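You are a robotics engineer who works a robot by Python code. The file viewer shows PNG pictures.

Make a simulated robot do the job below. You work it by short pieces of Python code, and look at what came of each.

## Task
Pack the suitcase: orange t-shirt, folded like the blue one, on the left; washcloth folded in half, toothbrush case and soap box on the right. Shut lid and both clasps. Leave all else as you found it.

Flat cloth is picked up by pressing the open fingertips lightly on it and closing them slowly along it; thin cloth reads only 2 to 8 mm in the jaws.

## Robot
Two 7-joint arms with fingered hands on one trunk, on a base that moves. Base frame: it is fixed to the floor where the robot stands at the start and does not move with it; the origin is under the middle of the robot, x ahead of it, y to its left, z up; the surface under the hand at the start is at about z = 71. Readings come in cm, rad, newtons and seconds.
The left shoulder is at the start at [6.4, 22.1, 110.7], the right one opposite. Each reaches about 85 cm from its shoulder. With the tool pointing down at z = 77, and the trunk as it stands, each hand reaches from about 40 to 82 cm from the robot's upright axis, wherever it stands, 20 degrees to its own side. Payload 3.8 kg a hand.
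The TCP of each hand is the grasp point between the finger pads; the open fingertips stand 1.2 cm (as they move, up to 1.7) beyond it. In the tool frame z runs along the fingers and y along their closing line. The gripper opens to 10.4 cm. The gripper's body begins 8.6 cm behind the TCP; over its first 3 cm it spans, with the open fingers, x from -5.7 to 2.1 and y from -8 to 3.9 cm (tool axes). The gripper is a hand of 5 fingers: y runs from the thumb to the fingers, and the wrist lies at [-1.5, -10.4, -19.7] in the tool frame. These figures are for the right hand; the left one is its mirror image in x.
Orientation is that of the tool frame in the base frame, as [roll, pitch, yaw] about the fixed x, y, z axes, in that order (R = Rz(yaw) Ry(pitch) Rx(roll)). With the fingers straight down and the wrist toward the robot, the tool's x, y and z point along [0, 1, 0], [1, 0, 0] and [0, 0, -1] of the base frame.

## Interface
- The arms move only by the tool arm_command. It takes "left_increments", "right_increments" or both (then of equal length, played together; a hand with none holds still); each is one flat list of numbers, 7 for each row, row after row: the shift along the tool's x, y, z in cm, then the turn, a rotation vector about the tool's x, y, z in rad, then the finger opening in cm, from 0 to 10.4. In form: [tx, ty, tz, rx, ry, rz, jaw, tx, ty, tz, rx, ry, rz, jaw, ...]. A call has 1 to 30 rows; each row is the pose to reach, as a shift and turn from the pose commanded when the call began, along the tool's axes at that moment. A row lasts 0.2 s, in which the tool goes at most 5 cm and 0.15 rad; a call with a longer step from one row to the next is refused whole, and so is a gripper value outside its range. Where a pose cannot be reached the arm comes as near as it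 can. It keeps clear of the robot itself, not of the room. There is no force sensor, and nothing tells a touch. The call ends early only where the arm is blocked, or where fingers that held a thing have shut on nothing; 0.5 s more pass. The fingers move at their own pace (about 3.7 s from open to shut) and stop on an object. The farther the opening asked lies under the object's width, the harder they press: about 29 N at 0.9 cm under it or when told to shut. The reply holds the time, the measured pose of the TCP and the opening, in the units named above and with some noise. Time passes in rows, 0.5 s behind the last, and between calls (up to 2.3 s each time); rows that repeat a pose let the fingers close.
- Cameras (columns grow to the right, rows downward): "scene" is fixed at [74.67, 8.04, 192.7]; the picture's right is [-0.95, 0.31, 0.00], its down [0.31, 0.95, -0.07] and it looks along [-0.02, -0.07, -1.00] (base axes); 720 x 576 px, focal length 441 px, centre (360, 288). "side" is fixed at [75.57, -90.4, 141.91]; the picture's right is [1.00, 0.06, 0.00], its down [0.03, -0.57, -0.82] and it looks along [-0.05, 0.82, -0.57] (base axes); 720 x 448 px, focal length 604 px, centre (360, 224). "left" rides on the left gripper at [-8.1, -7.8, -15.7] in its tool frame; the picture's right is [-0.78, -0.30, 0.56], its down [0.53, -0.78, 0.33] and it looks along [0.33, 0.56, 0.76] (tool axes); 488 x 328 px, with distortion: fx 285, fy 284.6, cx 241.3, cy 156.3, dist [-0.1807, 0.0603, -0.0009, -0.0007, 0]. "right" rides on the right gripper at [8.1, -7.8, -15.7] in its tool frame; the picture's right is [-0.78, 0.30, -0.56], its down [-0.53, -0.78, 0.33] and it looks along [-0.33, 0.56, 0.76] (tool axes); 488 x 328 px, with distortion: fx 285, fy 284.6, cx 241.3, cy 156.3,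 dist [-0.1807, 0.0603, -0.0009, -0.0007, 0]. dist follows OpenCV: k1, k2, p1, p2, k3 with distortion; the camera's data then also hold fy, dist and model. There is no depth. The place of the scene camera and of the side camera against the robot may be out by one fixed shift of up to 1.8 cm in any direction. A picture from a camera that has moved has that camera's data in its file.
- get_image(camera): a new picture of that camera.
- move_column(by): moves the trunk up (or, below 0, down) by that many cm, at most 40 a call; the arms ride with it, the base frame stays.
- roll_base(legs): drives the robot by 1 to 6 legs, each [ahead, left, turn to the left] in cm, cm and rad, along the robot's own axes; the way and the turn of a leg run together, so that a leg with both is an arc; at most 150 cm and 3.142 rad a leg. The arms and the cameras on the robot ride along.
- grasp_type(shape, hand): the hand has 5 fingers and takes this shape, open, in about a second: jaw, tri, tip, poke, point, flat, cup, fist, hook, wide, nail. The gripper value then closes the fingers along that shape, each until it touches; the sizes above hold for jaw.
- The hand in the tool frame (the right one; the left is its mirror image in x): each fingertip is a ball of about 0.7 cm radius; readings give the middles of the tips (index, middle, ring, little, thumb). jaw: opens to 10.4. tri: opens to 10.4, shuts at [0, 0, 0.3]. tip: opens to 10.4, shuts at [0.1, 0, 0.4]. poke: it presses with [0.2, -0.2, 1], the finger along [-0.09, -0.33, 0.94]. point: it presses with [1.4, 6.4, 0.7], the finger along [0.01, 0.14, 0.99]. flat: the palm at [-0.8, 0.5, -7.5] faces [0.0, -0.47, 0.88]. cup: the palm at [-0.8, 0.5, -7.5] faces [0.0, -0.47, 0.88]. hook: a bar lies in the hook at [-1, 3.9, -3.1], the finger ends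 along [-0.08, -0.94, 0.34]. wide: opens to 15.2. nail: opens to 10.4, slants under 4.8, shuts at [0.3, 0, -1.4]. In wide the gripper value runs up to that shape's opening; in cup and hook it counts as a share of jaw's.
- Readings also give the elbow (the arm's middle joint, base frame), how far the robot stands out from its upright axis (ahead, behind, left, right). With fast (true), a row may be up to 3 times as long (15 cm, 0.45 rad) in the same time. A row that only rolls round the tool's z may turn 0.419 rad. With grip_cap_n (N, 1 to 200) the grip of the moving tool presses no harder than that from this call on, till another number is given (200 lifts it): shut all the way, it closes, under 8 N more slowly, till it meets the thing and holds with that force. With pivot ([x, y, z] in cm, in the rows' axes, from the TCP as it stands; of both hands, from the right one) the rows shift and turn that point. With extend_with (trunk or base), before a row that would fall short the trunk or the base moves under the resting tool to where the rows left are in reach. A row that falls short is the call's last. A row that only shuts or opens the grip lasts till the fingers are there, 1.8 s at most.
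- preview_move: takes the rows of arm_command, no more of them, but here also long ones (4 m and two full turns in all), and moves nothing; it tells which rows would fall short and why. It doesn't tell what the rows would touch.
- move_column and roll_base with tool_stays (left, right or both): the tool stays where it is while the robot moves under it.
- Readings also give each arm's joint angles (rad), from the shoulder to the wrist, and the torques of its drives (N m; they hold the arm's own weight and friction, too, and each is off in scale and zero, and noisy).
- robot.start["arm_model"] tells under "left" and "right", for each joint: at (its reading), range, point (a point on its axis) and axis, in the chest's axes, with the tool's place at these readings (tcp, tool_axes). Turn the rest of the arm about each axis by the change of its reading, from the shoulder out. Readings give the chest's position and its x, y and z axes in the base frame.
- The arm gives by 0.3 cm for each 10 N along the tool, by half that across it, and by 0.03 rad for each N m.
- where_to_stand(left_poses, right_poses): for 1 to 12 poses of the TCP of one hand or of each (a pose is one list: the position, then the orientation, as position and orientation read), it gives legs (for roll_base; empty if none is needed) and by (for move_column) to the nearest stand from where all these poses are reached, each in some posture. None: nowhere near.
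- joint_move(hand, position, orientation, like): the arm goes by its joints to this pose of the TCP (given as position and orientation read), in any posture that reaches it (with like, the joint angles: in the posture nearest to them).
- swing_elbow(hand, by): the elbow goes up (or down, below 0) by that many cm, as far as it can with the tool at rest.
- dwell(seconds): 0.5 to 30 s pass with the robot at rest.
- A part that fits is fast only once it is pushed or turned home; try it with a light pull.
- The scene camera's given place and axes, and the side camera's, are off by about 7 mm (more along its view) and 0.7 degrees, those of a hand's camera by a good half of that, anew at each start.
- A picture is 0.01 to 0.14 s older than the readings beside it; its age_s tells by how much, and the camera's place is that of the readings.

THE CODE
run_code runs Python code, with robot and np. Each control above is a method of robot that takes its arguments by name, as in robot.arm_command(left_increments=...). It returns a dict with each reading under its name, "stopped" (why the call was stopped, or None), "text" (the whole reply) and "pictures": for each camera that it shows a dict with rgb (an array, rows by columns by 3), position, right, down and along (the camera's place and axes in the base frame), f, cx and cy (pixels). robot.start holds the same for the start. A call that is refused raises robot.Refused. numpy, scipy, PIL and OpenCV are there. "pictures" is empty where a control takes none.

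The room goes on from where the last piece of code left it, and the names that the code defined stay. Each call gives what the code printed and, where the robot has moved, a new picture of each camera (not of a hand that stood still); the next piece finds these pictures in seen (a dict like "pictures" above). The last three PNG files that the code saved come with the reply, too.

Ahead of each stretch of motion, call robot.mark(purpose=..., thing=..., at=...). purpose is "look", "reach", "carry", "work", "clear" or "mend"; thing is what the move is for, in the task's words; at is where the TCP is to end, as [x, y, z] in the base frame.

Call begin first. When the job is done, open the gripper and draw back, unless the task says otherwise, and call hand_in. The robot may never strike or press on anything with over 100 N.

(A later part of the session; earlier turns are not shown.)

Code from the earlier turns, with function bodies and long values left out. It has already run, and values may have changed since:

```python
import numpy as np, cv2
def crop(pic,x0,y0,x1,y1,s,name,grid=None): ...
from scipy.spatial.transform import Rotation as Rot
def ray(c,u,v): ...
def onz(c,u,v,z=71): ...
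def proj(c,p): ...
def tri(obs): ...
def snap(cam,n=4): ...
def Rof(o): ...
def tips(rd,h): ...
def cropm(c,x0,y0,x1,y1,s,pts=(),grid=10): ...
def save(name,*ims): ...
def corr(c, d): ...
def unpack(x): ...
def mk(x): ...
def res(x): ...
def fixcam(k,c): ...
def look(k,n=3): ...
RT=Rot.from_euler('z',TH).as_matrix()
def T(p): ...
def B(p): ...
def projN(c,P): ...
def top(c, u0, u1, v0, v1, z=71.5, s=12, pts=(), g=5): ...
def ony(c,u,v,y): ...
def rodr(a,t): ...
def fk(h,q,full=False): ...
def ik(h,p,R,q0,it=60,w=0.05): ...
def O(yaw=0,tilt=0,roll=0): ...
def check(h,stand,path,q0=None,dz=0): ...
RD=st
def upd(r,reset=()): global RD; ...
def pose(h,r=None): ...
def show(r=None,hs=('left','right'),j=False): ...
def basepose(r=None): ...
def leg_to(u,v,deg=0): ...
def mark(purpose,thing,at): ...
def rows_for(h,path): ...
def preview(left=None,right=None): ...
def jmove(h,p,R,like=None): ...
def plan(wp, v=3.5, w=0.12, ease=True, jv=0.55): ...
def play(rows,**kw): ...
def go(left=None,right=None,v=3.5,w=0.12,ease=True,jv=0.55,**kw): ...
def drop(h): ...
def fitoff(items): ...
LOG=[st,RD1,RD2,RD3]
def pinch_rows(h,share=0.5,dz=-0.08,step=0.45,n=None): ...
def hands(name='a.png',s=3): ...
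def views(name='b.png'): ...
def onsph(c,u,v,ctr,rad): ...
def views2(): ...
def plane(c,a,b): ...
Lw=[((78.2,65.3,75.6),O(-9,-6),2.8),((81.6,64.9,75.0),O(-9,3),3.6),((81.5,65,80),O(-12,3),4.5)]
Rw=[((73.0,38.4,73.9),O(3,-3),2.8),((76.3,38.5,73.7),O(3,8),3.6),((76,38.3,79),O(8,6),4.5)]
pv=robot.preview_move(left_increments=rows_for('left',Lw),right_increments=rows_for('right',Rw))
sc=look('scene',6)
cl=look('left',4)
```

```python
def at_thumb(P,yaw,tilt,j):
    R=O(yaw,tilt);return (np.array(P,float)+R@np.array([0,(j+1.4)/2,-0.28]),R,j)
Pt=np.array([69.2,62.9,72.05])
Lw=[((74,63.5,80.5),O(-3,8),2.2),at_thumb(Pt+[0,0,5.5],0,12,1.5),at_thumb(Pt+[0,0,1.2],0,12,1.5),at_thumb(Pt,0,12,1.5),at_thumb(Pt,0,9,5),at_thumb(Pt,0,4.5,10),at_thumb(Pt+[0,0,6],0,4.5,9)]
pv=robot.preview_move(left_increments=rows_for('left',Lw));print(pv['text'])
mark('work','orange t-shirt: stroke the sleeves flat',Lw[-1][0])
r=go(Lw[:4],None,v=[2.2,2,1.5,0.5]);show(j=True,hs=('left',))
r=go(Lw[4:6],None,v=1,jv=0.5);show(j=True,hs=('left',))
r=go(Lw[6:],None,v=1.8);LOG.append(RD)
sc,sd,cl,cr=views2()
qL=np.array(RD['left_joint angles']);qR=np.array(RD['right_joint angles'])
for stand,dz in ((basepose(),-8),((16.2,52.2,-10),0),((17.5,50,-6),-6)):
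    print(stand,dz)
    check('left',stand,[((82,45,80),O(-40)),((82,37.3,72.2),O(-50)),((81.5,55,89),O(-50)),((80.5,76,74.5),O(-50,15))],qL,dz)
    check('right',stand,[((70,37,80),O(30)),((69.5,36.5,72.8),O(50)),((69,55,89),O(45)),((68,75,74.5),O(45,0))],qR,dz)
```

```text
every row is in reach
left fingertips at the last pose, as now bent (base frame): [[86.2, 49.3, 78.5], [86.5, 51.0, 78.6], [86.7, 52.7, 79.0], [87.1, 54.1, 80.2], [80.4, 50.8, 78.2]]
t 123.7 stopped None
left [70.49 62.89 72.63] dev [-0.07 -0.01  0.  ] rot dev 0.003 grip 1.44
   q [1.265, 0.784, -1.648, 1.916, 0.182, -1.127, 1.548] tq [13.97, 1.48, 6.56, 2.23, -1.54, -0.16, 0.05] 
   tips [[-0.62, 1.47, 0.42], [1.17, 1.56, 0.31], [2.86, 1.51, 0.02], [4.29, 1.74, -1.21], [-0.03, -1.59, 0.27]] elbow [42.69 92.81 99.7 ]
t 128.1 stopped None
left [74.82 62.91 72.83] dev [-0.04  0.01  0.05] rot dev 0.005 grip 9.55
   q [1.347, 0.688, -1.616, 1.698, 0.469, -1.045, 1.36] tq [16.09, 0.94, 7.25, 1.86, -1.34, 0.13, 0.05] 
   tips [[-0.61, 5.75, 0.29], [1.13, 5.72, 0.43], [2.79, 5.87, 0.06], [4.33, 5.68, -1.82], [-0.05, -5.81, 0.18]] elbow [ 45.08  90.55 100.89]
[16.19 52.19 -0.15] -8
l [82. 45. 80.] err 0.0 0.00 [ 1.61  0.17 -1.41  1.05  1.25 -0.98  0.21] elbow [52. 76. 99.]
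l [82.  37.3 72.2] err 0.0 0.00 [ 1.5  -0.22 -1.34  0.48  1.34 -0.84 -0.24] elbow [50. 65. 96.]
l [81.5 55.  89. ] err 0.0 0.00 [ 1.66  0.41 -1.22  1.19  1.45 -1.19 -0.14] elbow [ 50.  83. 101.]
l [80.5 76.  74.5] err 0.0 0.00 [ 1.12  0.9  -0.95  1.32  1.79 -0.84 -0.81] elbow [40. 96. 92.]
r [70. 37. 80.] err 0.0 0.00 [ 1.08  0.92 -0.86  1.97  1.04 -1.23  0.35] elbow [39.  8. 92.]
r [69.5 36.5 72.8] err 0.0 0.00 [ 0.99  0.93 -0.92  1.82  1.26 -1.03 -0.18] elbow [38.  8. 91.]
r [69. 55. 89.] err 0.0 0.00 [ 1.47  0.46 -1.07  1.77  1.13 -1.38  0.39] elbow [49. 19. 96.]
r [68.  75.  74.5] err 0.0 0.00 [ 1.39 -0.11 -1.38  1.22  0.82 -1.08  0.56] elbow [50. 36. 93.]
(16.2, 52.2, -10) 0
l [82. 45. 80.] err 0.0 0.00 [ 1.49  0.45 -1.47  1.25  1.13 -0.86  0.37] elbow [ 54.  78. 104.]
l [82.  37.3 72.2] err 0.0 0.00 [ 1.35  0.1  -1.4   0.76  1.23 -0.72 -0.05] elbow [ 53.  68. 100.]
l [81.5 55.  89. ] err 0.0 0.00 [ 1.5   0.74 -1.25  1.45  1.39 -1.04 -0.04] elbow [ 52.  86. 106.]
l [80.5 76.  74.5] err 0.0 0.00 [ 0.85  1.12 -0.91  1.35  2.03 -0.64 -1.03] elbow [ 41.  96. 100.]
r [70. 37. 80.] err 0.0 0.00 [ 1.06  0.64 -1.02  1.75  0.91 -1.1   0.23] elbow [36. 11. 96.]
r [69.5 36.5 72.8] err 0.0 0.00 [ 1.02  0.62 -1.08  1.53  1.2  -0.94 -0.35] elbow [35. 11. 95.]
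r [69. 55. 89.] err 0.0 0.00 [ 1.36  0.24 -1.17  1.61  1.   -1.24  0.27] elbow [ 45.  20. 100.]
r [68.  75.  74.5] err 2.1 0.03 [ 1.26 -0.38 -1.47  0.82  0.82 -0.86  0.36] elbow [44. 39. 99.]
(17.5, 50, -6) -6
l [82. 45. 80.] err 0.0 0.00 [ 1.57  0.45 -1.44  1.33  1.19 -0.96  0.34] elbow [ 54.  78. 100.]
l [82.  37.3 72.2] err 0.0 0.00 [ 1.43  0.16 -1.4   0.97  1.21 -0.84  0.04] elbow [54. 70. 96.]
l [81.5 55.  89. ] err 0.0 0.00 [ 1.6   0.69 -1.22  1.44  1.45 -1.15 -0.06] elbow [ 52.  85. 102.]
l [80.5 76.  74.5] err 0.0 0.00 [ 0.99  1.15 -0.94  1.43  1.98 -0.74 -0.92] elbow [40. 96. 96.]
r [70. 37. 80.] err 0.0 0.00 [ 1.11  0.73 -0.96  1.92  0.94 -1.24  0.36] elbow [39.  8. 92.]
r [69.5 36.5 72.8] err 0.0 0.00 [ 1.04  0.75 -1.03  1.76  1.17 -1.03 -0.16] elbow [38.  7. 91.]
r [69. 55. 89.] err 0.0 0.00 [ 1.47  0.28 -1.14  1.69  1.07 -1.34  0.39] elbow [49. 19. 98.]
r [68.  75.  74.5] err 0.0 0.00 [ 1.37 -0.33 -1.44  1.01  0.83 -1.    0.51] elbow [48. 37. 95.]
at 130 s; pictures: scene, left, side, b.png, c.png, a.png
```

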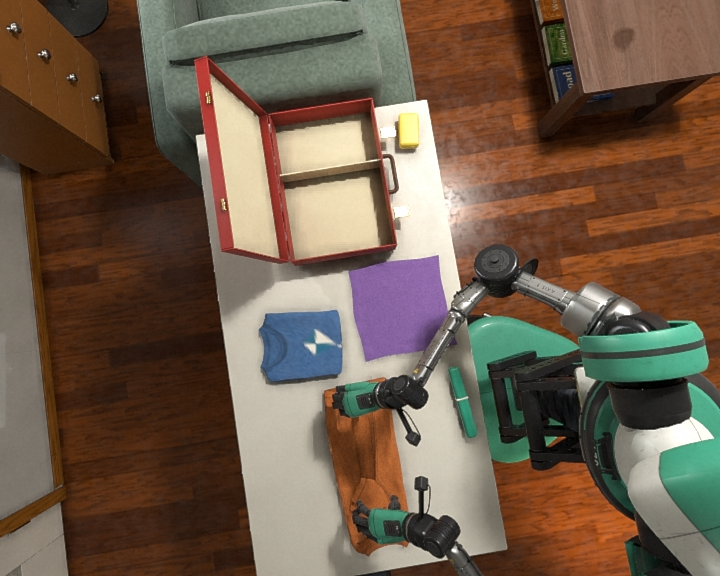

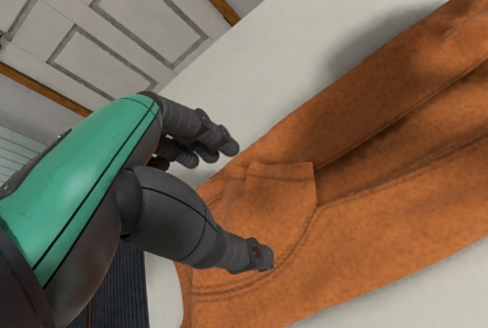

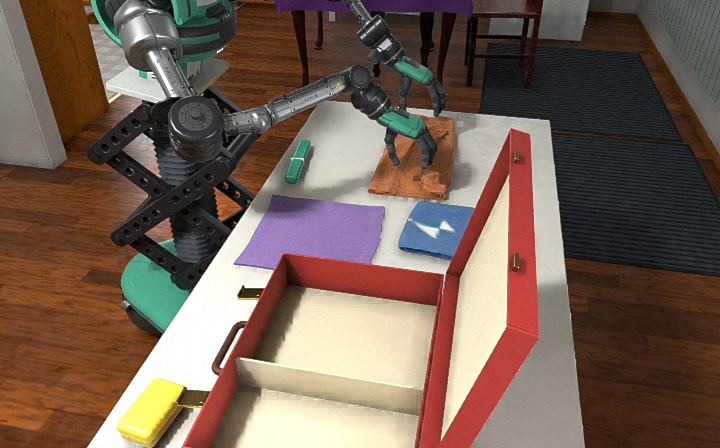

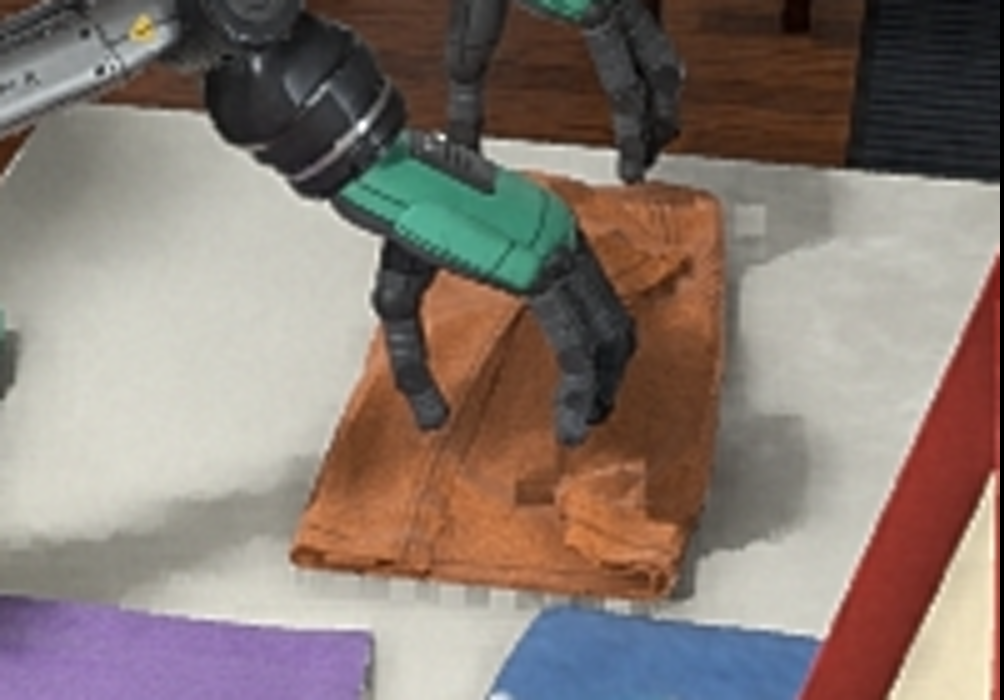

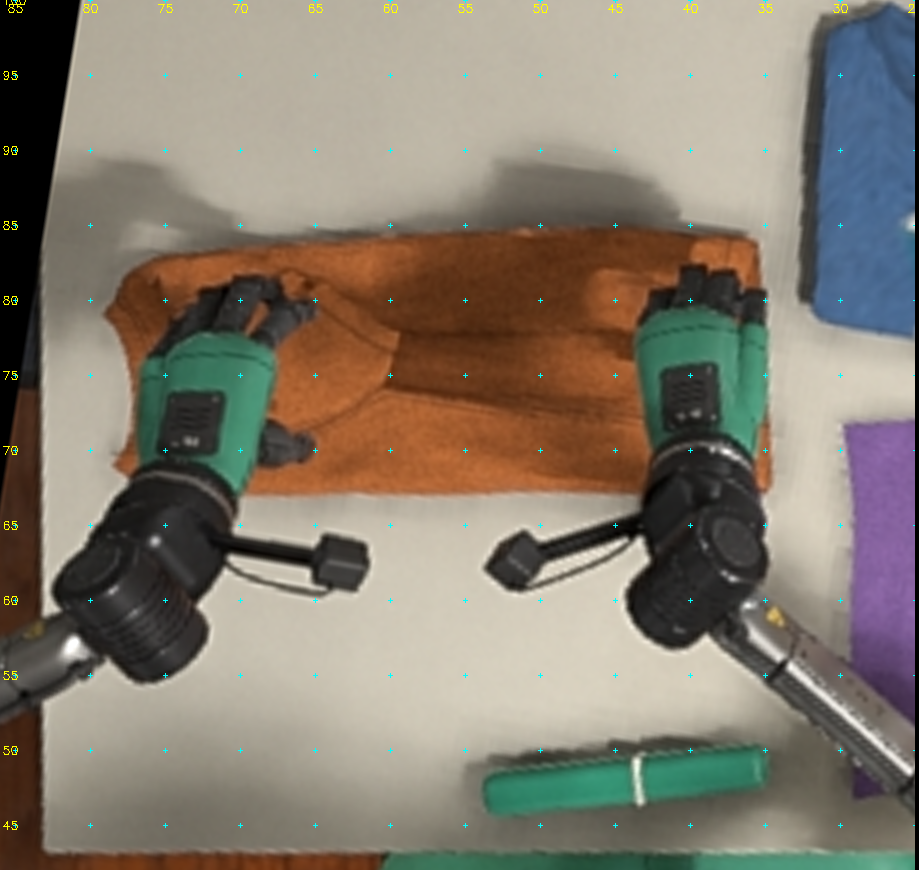

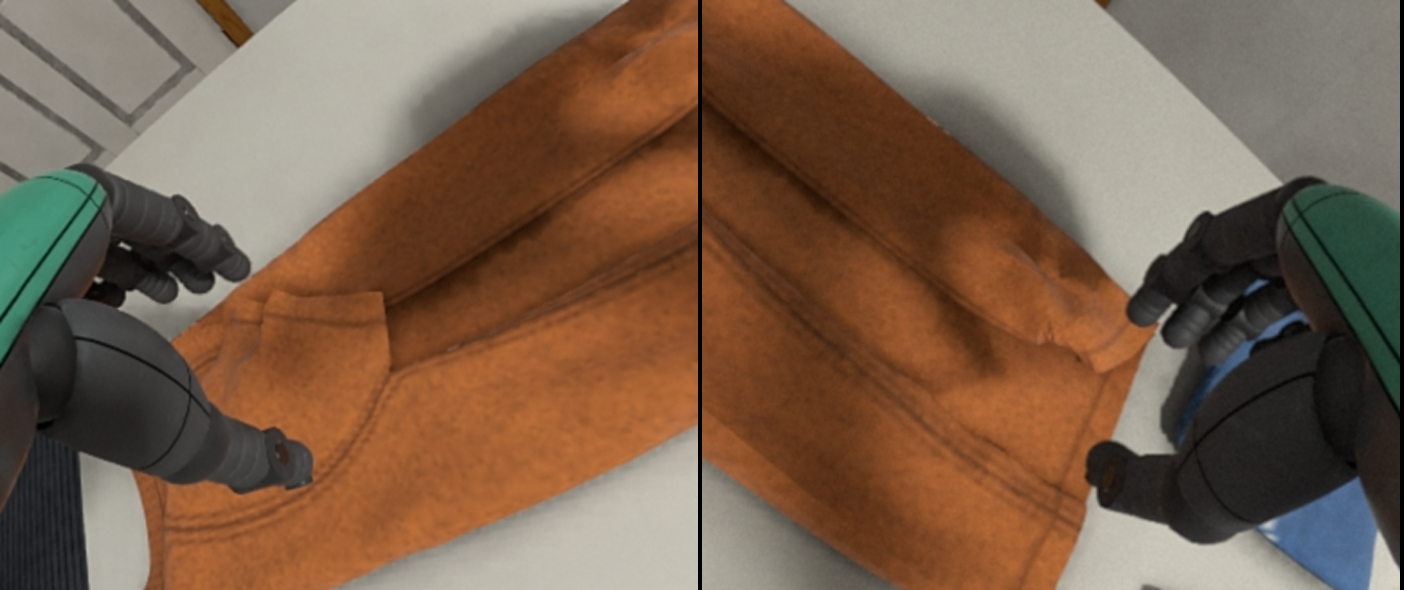

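```python
Lp=[((81,45,81),O(-35),5),((82.5,36.6,76),O(-50),3.6),((82.5,36.6,72.1),O(-50),3.6),((82,44,84),O(-50),0),((81.5,55,88),O(-50),0),((81,68,83),O(-50,10),0),((80.5,74.5,74.5),O(-50,20),0),((80.5,78,75),O(-50,10),4)]
Rp=[((70,36,81),O(35),4),((68.7,35.8,76),O(50),3.6),((68.7,35.8,72.8),O(50),3.6),((68.7,44,84),O(50),0),((68.7,55,88),O(50),0),((68.7,68,83),O(50,-5),0),((68.7,74.5,74.5),O(50,-10),0),((68.7,78,75),O(50,0),4)]
pv=robot.preview_move(left_increments=rows_for('left',Lp),right_increments=rows_for('right',Rp));print(pv['text'])
def ps(L): return [[float(x) for x in list(B(p))+list(Rot.from_matrix(RT@R).as_euler('xyz'))] for p,R,j in L]
print(robot.where_to_stand(left_poses=ps(Lp),right_poses=ps(Rp))['text'])
```

```text
left hand would fall short: row 2, 3 (row 2: the arm is stretched; short by 1.1 cm and 0.035 rad; another posture of the arm reaches the last pose; with extend_with the robot looks for a place from which the rows are in reach)
left fingertips at the last pose, as now bent (base frame): [[93.5, 60.2, 75.2], [95.2, 60.7, 75.4], [96.9, 61.3, 75.9], [98.0, 62.3, 77.6], [89.9, 67.4, 73.7]]
right fingertips at the last pose, as now bent (base frame): [[81.9, 68.6, 74.7], [83.1, 67.3, 74.7], [84.2, 66.1, 75.1], [85.4, 65.0, 76.3], [77.9, 64.2, 74.8]]
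legs: None
by: None
at 130 s; pictures: scene, side
```

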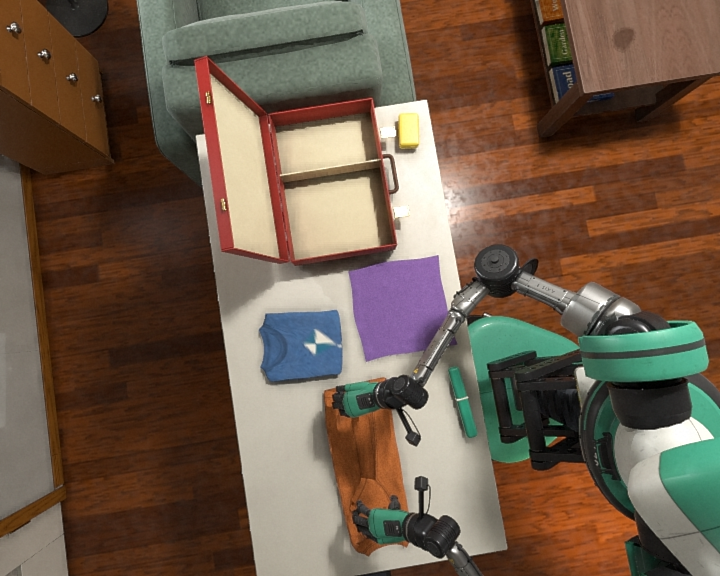

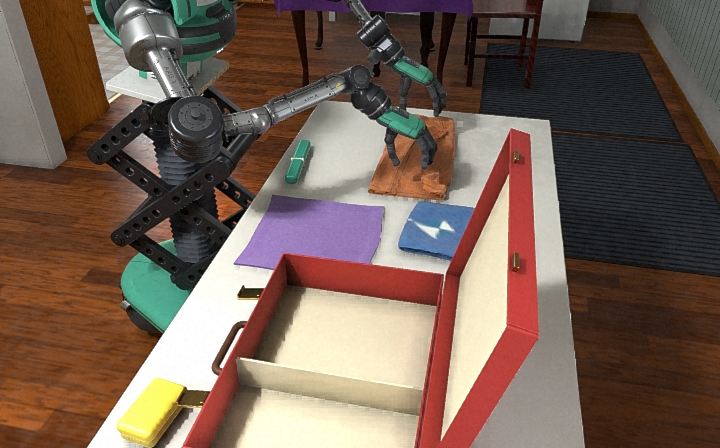

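```python
save('a.png',cropm(sc,460,310,620,490,5,grid=10),cropm(sd,200,90,310,250,5,grid=10))
for z in (42,60,72): print(z,T(onz(sc,532,466,z)),T(onz(sc,498,446,z)))
def onv(c,u,v,vv):
    o,d=ray(c,u,v);o=T(o);d=T(d);return o+d*(vv-o[1])/d[1]
for vv in (62,): print(onv(sd,264,124,vv),onv(sd,272,200,vv))
```

```text
42 [23.4  74.28 42.  ] [33.23 66.23 42.  ]
60 [29.22 67.68 60.  ] [37.86 60.6  60.  ]
72 [33.1  63.28 72.  ] [40.95 56.85 72.  ]
[33.11 62.   72.19] [33.42 62.   48.19]
at 130 s; pictures: a.png
```

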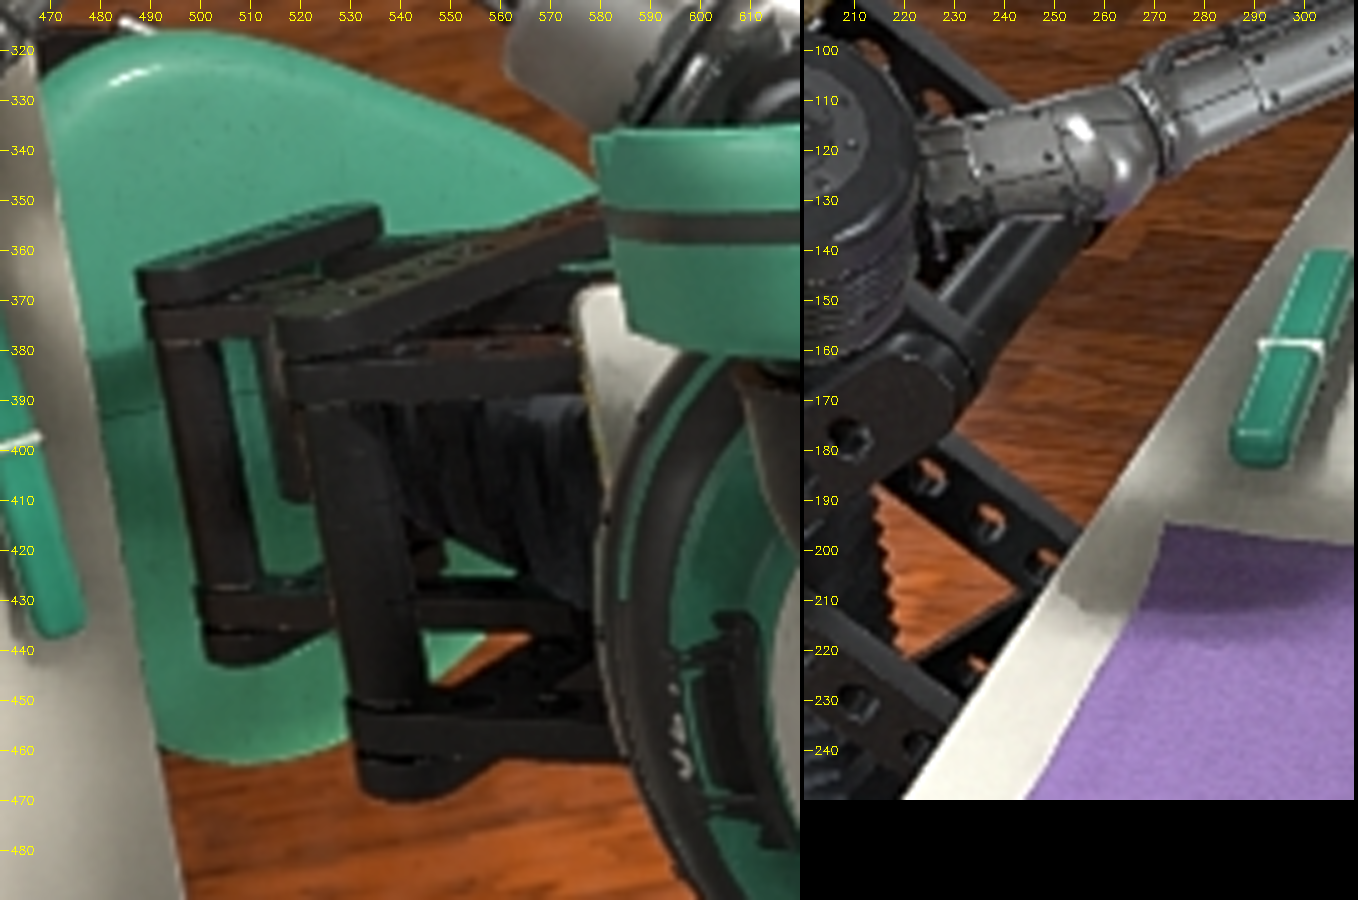

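```python
lg=leg_to(20.3,50.7);print(lg)
mark('reach','orange t-shirt hem corners',(82.5,36.6,76))
r=robot.roll_base(legs=[lg]);upd(r,('left','right'));print(basepose());show()
pv=robot.preview_move(left_increments=rows_for('left',Lp),right_increments=rows_for('right',Rp));print(pv['text'])
```

```text
[4.11377082500166, -1.482816043120009, 0.002549500179071157]
[20.45 50.71  0.31]
t 130.9 stopped None
left [78.5  61.49 78.64] dev [0. 0. 0.] rot dev 0.000 grip 9.01
right [80.19 36.91 78.94] dev [0. 0. 0.] rot dev 0.000 grip 4.41
every row is in reach
left fingertips at the last pose, as now bent (base frame): [[93.9, 59.6, 75.5], [95.3, 60.5, 75.5], [96.8, 61.3, 76.0], [97.7, 62.6, 77.4], [89.1, 68.8, 73.8]]
right fingertips at the last pose, as now bent (base frame): [[81.8, 68.6, 74.7], [83.0, 67.4, 74.7], [84.1, 66.2, 75.1], [85.3, 65.1, 76.3], [77.8, 64.3, 74.8]]
at 131 s; pictures: scene, right, left, side
```

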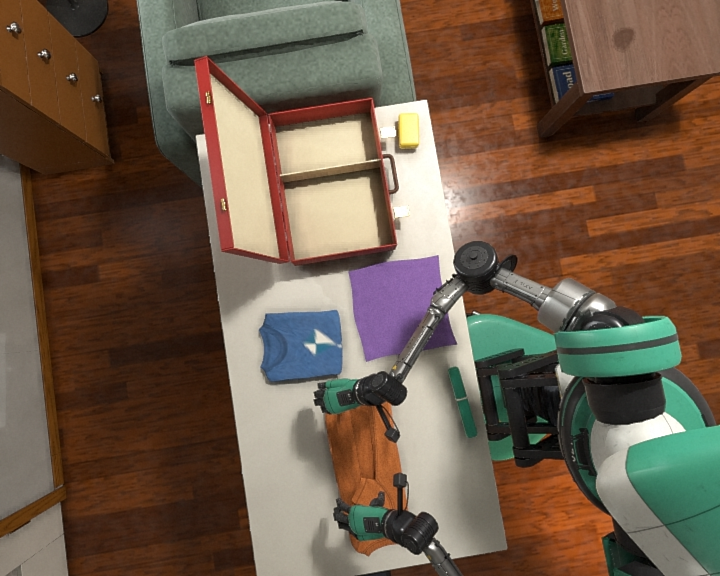

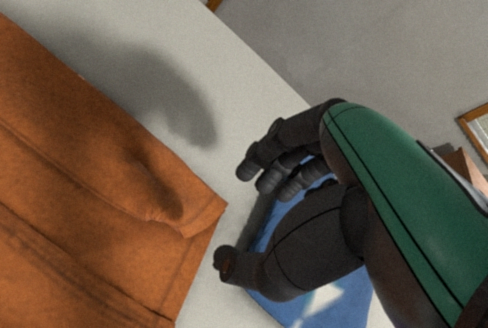

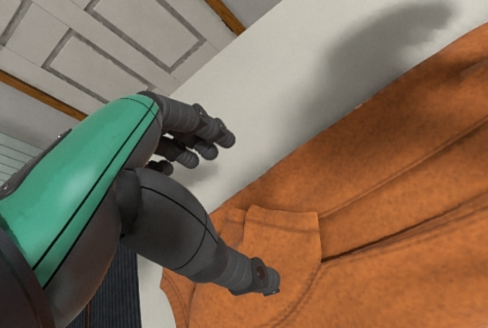

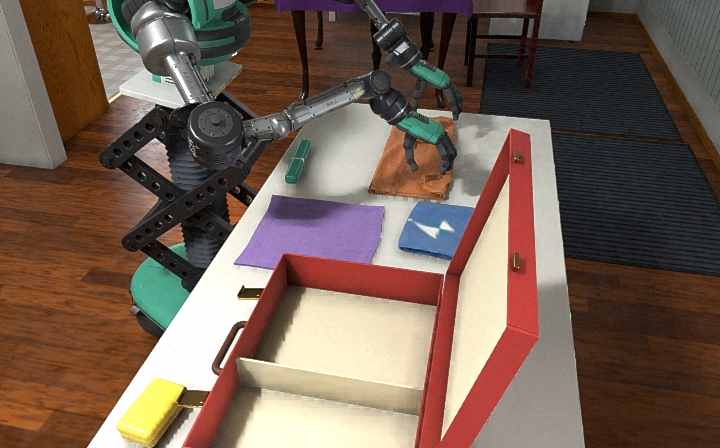

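```python
Lw=[((80,56,81),O(-12,2),7.5),((82,43,80),O(-45,-3),4.6),((82.2,36.3,75.5),O(-60,-5),4)]
Rw=[((73,36,80.5),O(28,6),4),((69.5,35.9,78.5),O(55,7),4),((69.3,35.9,76.2),O(60,7),4)]
pv=robot.preview_move(left_increments=rows_for('left',Lw),right_increments=rows_for('right',Rw));print(pv['text'])
if 'short' not in pv['text']:
    r=go(Lw,Rw,v=[2.5,3,2]);show(j=True);LOG.append(RD)
    sd=look('side',3);cl=look('left',3);cr=look('right',3)
    def dropz(h,z):
        t=tips(RD,h).copy();t[:,2]=z;return list(t[[0,1,2,4]])
    save('a.png',cropm(cl,150,80,380,320,2.8,dropz('left',71.2),grid=20),cropm(cr,110,80,340,320,2.8,dropz('right',71.9),grid=20))
    save('b.png',cropm(sd,350,130,480,220,8,list(tips(RD,'left'))+list(tips(RD,'right'))))
```

```text
every row is in reach
left fingertips at the last pose, as now bent (base frame): [[88.1, 17.9, 74.7], [89.7, 18.5, 74.7], [91.3, 19.0, 75.1], [92.6, 19.7, 76.7], [84.9, 27.9, 75.7]]
right fingertips at the last pose, as now bent (base frame): [[75.4, 27.2, 76.3], [76.8, 26.2, 76.3], [78.0, 25.2, 76.7], [79.2, 24.2, 77.9], [72.1, 22.3, 75.6]]
t 134.2 stopped None
left [82.09 36.33 75.58] dev [-0.11  0.03  0.08] rot dev 0.005 grip 4.06
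   q [1.433, -0.176, -1.422, 0.583, 1.419, -0.881, -0.367] tq [19.99, -2.06, 4.46, 2.03, 0.06, 0.82, 0.05] 
   tips [[-0.61, 2.74, 0.42], [1.12, 2.67, 0.39], [2.78, 2.79, -0.07], [4.26, 2.97, -1.18], [-0.02, -2.81, 0.3]] elbow [ 53.64  64.88 102.21]
right [69.18 35.91 76.28] dev [-0.12  0.01  0.08] rot dev 0.003 grip 4.13
   q [0.801, 1.047, -0.922, 1.904, 1.414, -0.789, -0.464] tq [11.16, 3.8, 7.7, 1.57, 0.56, 1.06, 0.05] 
   tips [[0.59, 2.69, 0.38], [-1.08, 2.78, 0.45], [-2.66, 2.83, 0.01], [-4.34, 2.99, -1.15], [0.01, -2.85, 0.35]] elbow [37.99  4.46 98.29]
at 134 s; pictures: scene, right, left, side, a.png, b.png
```

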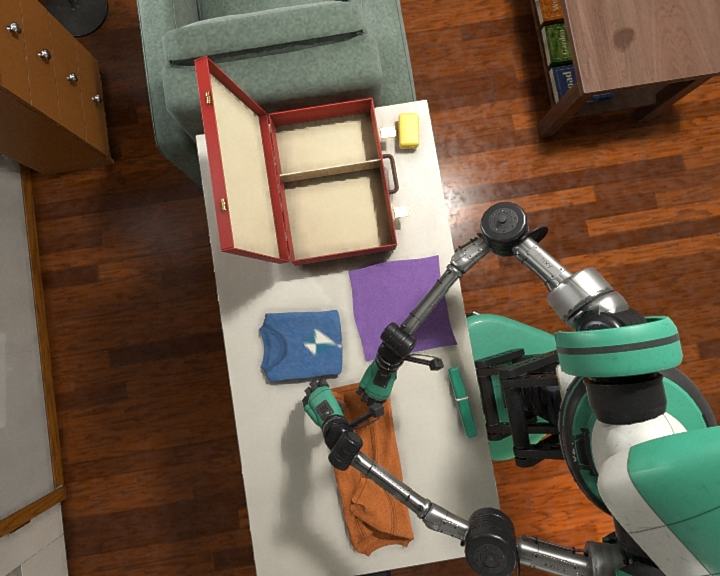

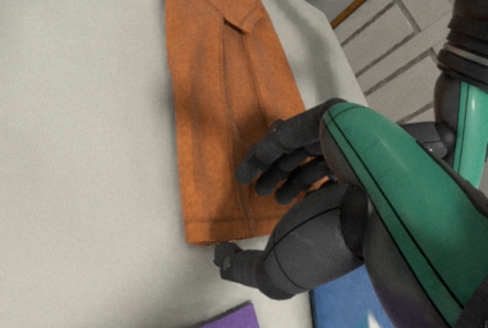

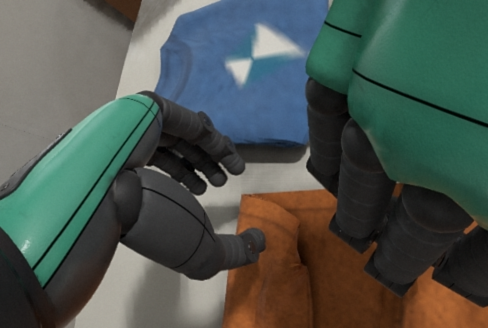

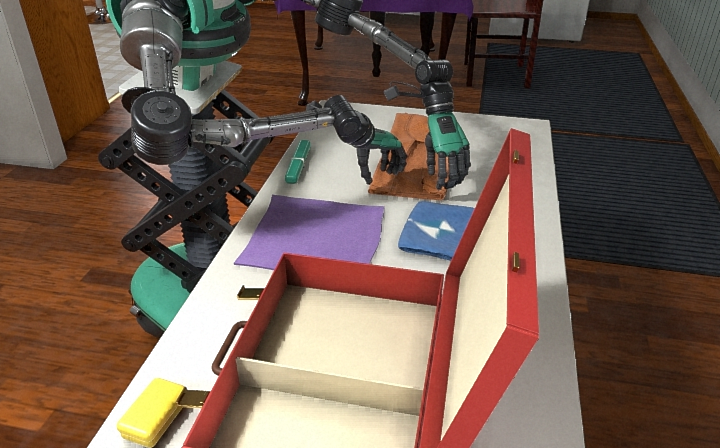

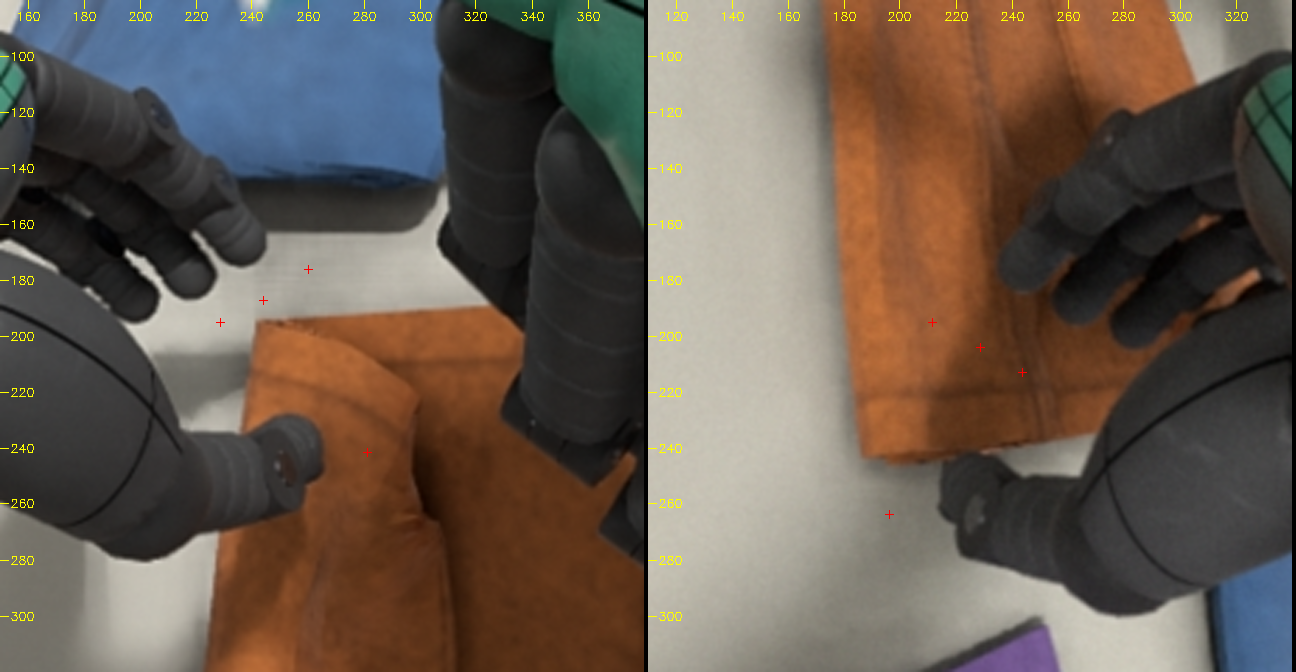

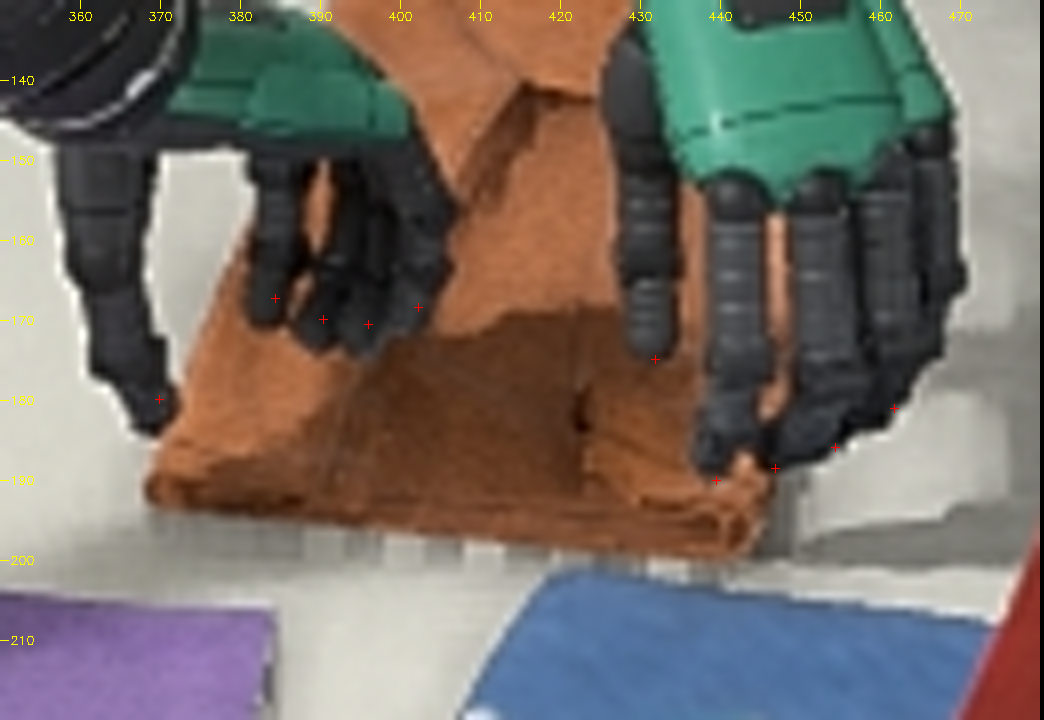

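```python
mark('work','orange t-shirt: pinch both hem corners',(81.8,37.4,71.8))
Lw=[((82.5,36.4,73.2),O(-60,-5),4),((82.5,36.4,71.85),O(-60,-5),4)];Rw=[((69.5,36.0,74),O(60,7),4),((69.5,36.0,72.72),O(60,7),4)]
r=go(Lw,Rw,v=[1.2,0.5]);show(j=True);LOG.append(RD)
r=play({'left':pinch_rows('left',share=-0.4,dz=-0.05),'right':pinch_rows('right',share=0.4,dz=-0.05)},grip_cap_n=20);show(j=True);LOG.append(RD)
hands();sd=look('side',2);save('b.png',cropm(sd,350,130,480,220,8))
```

```text
t 135.9 stopped None
left [82.33 36.43 72.1 ] dev [-0.17  0.03  0.25] rot dev 0.007 grip 3.94
   q [1.388, -0.314, -1.368, 0.302, 1.456, -0.826, -0.559] tq [18.06, -2.32, 2.02, 1.36, 0.05, 0.36, -0.05] 
   tips [[-0.61, 2.74, 0.42], [1.12, 2.67, 0.39], [2.78, 2.79, -0.07], [4.26, 2.97, -1.18], [-0.02, -2.81, 0.3]] elbow [ 52.02  61.06 101.7 ]
right [69.34 35.98 72.87] dev [-0.16 -0.02  0.15] rot dev 0.002 grip 4.1
   q [0.761, 1.004, -0.946, 1.834, 1.396, -0.738, -0.52] tq [10.06, 4.35, 6.49, 1.74, 0.5, 0.66, 0.04] 
   tips [[0.59, 2.69, 0.38], [-1.08, 2.78, 0.45], [-2.66, 2.83, 0.01], [-4.34, 2.99, -1.15], [-0.11, -2.82, 0.28]] elbow [37.93  5.26 96.92]
t 138.2 stopped None
left [81.65 37.67 71.97] dev [-0.15  0.05  0.17] rot dev 0.005 grip 0.97
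   q [1.365, -0.154, -1.415, 0.581, 1.393, -0.833, -0.403] tq [19.54, -2.99, 3.64, 1.38, 0.01, 0.46, -0.03] 
   tips [[-0.49, 1.3, 0.35], [1.07, 1.21, 0.35], [2.75, 0.77, -0.02], [4.25, 0.99, -1.24], [-0.08, -0.18, -0.14]] elbow [ 53.24  65.53 100.4 ]
right [70.07 37.21 72.79] dev [-0.13 -0.    0.12] rot dev 0.003 grip 0.97
   q [0.803, 0.967, -0.981, 1.81, 1.374, -0.74, -0.494] tq [10.74, 3.79, 7.07, 1.77, 0.52, 0.91, -0.03] 
   tips [[0.46, 1.28, 0.38], [-1.14, 1.16, 0.24], [-2.68, 0.73, 0.09], [-4.25, 0.79, -1.23], [0.11, -0.22, -0.12]] elbow [39.03  6.04 96.61]
at 138 s; pictures: scene, right, left, side, a.png, b.png
```

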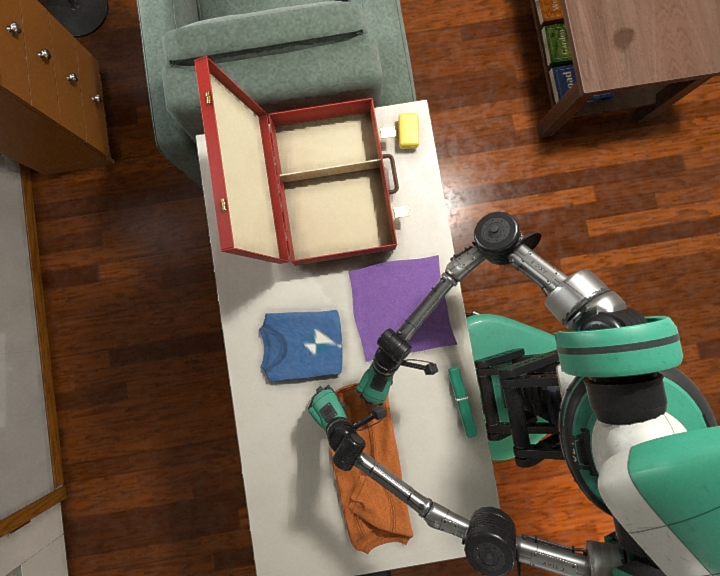

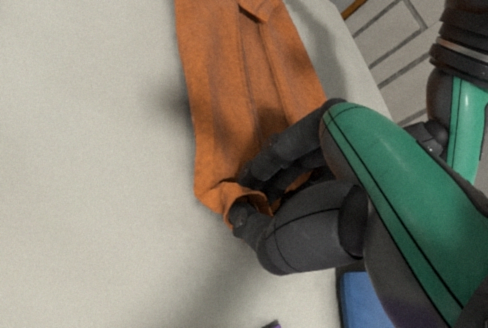

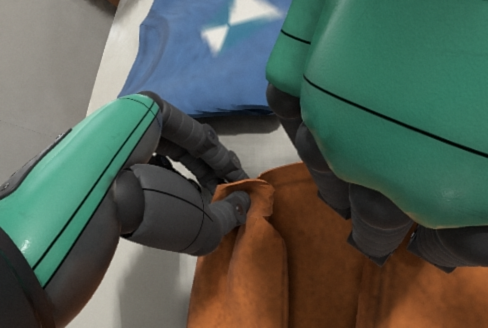

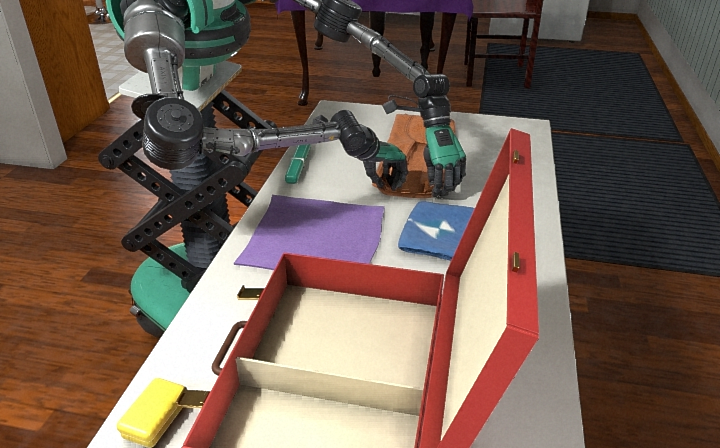

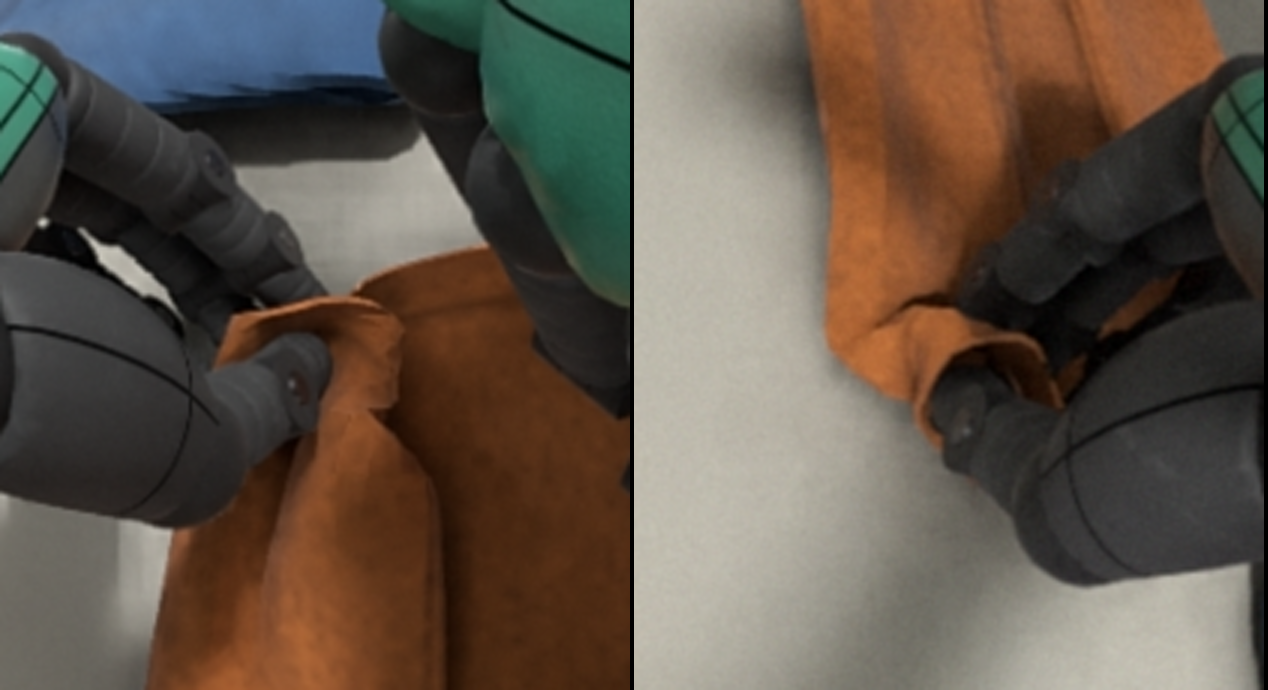

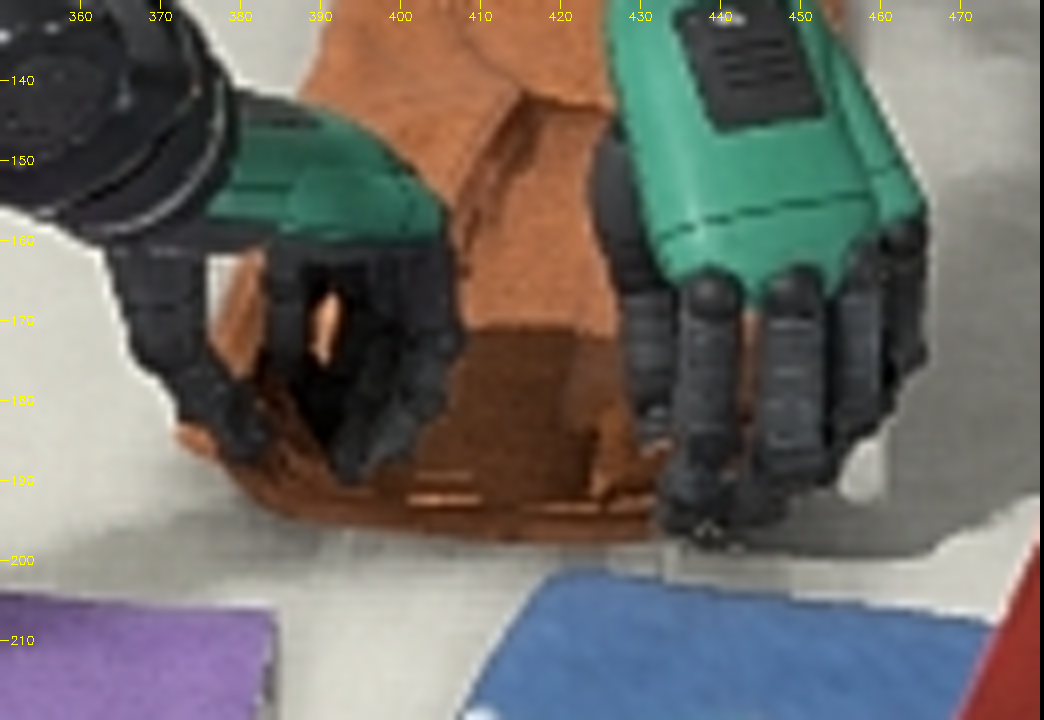

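```python
arc=[(38.3,75.5,0),(42.5,82.5,.1),(49,87,.3),(56,88,.5),(63.5,85.5,.7),(69.5,80,.9),(72.3,75.3,1)]
Lw=[((81.85-.5*f,v+.3,z-.35),O(-60,-5+25*f),0) for v,z,f in arc];Rw=[((70.1-.8*f,v-.1,z+.35),O(60-8*f,7-17*f),0) for v,z,f in arc]
pv=robot.preview_move(left_increments=rows_for('left',Lw),right_increments=rows_for('right',Rw));print(pv['text'])
if 'short' not in pv['text']:
    mark('work','orange t-shirt: fold in half, hem to collar',Lw[-1][0])
    r=go(Lw,Rw,v=2.0);show(j=True);LOG.append(RD)
    sc,sd,cl,cr=views2()
```

```text
every row is in reach
left fingertips at the last pose, as now bent (base frame): [[91.7, 57.4, 75.1], [93.2, 58.1, 75.1], [94.6, 59.2, 75.3], [95.9, 59.9, 76.5], [91.5, 59.1, 75.0]]
right fingertips at the last pose, as now bent (base frame): [[80.2, 61.6, 75.1], [81.2, 60.3, 75.3], [82.0, 58.9, 75.5], [83.4, 57.9, 76.8], [79.4, 60.4, 75.9]]
t 144.0 stopped None
left [81.24 72.67 75.01] dev [-0.11  0.07  0.06] rot dev 0.005 grip 0.62
   q [1.007, 0.881, -1.025, 1.244, 2.115, -0.792, -1.269] tq [17.15, 4.73, 6.64, 2.3, 0.74, 0.58, 0.02] 
   tips [[-0.67, 1.3, 0.47], [0.99, 1.18, 0.4], [2.79, 0.48, -0.02], [4.28, 0.79, -1.19], [-0.29, -0.11, 0.03]] elbow [42.86 93.74 97.88]
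right [69.12 72.26 75.71] dev [-0.18  0.06  0.06] rot dev 0.005 grip 0.43
   q [1.368, -0.145, -1.504, 1.108, 0.993, -1.066, 0.393] tq [15.56, -3.92, 7.07, 1.49, 0.15, 0.75, 0.07] 
   tips [[0.7, 1.2, 0.52], [-1.18, 0.88, 0.42], [-2.66, 0.32, -0.02], [-4.19, 0.56, -1.25], [0.31, -0.34, 0.02]] elbow [ 53.23  35.74 100.21]
at 144 s; pictures: scene, right, left, side, b.png, c.png, a.png
```

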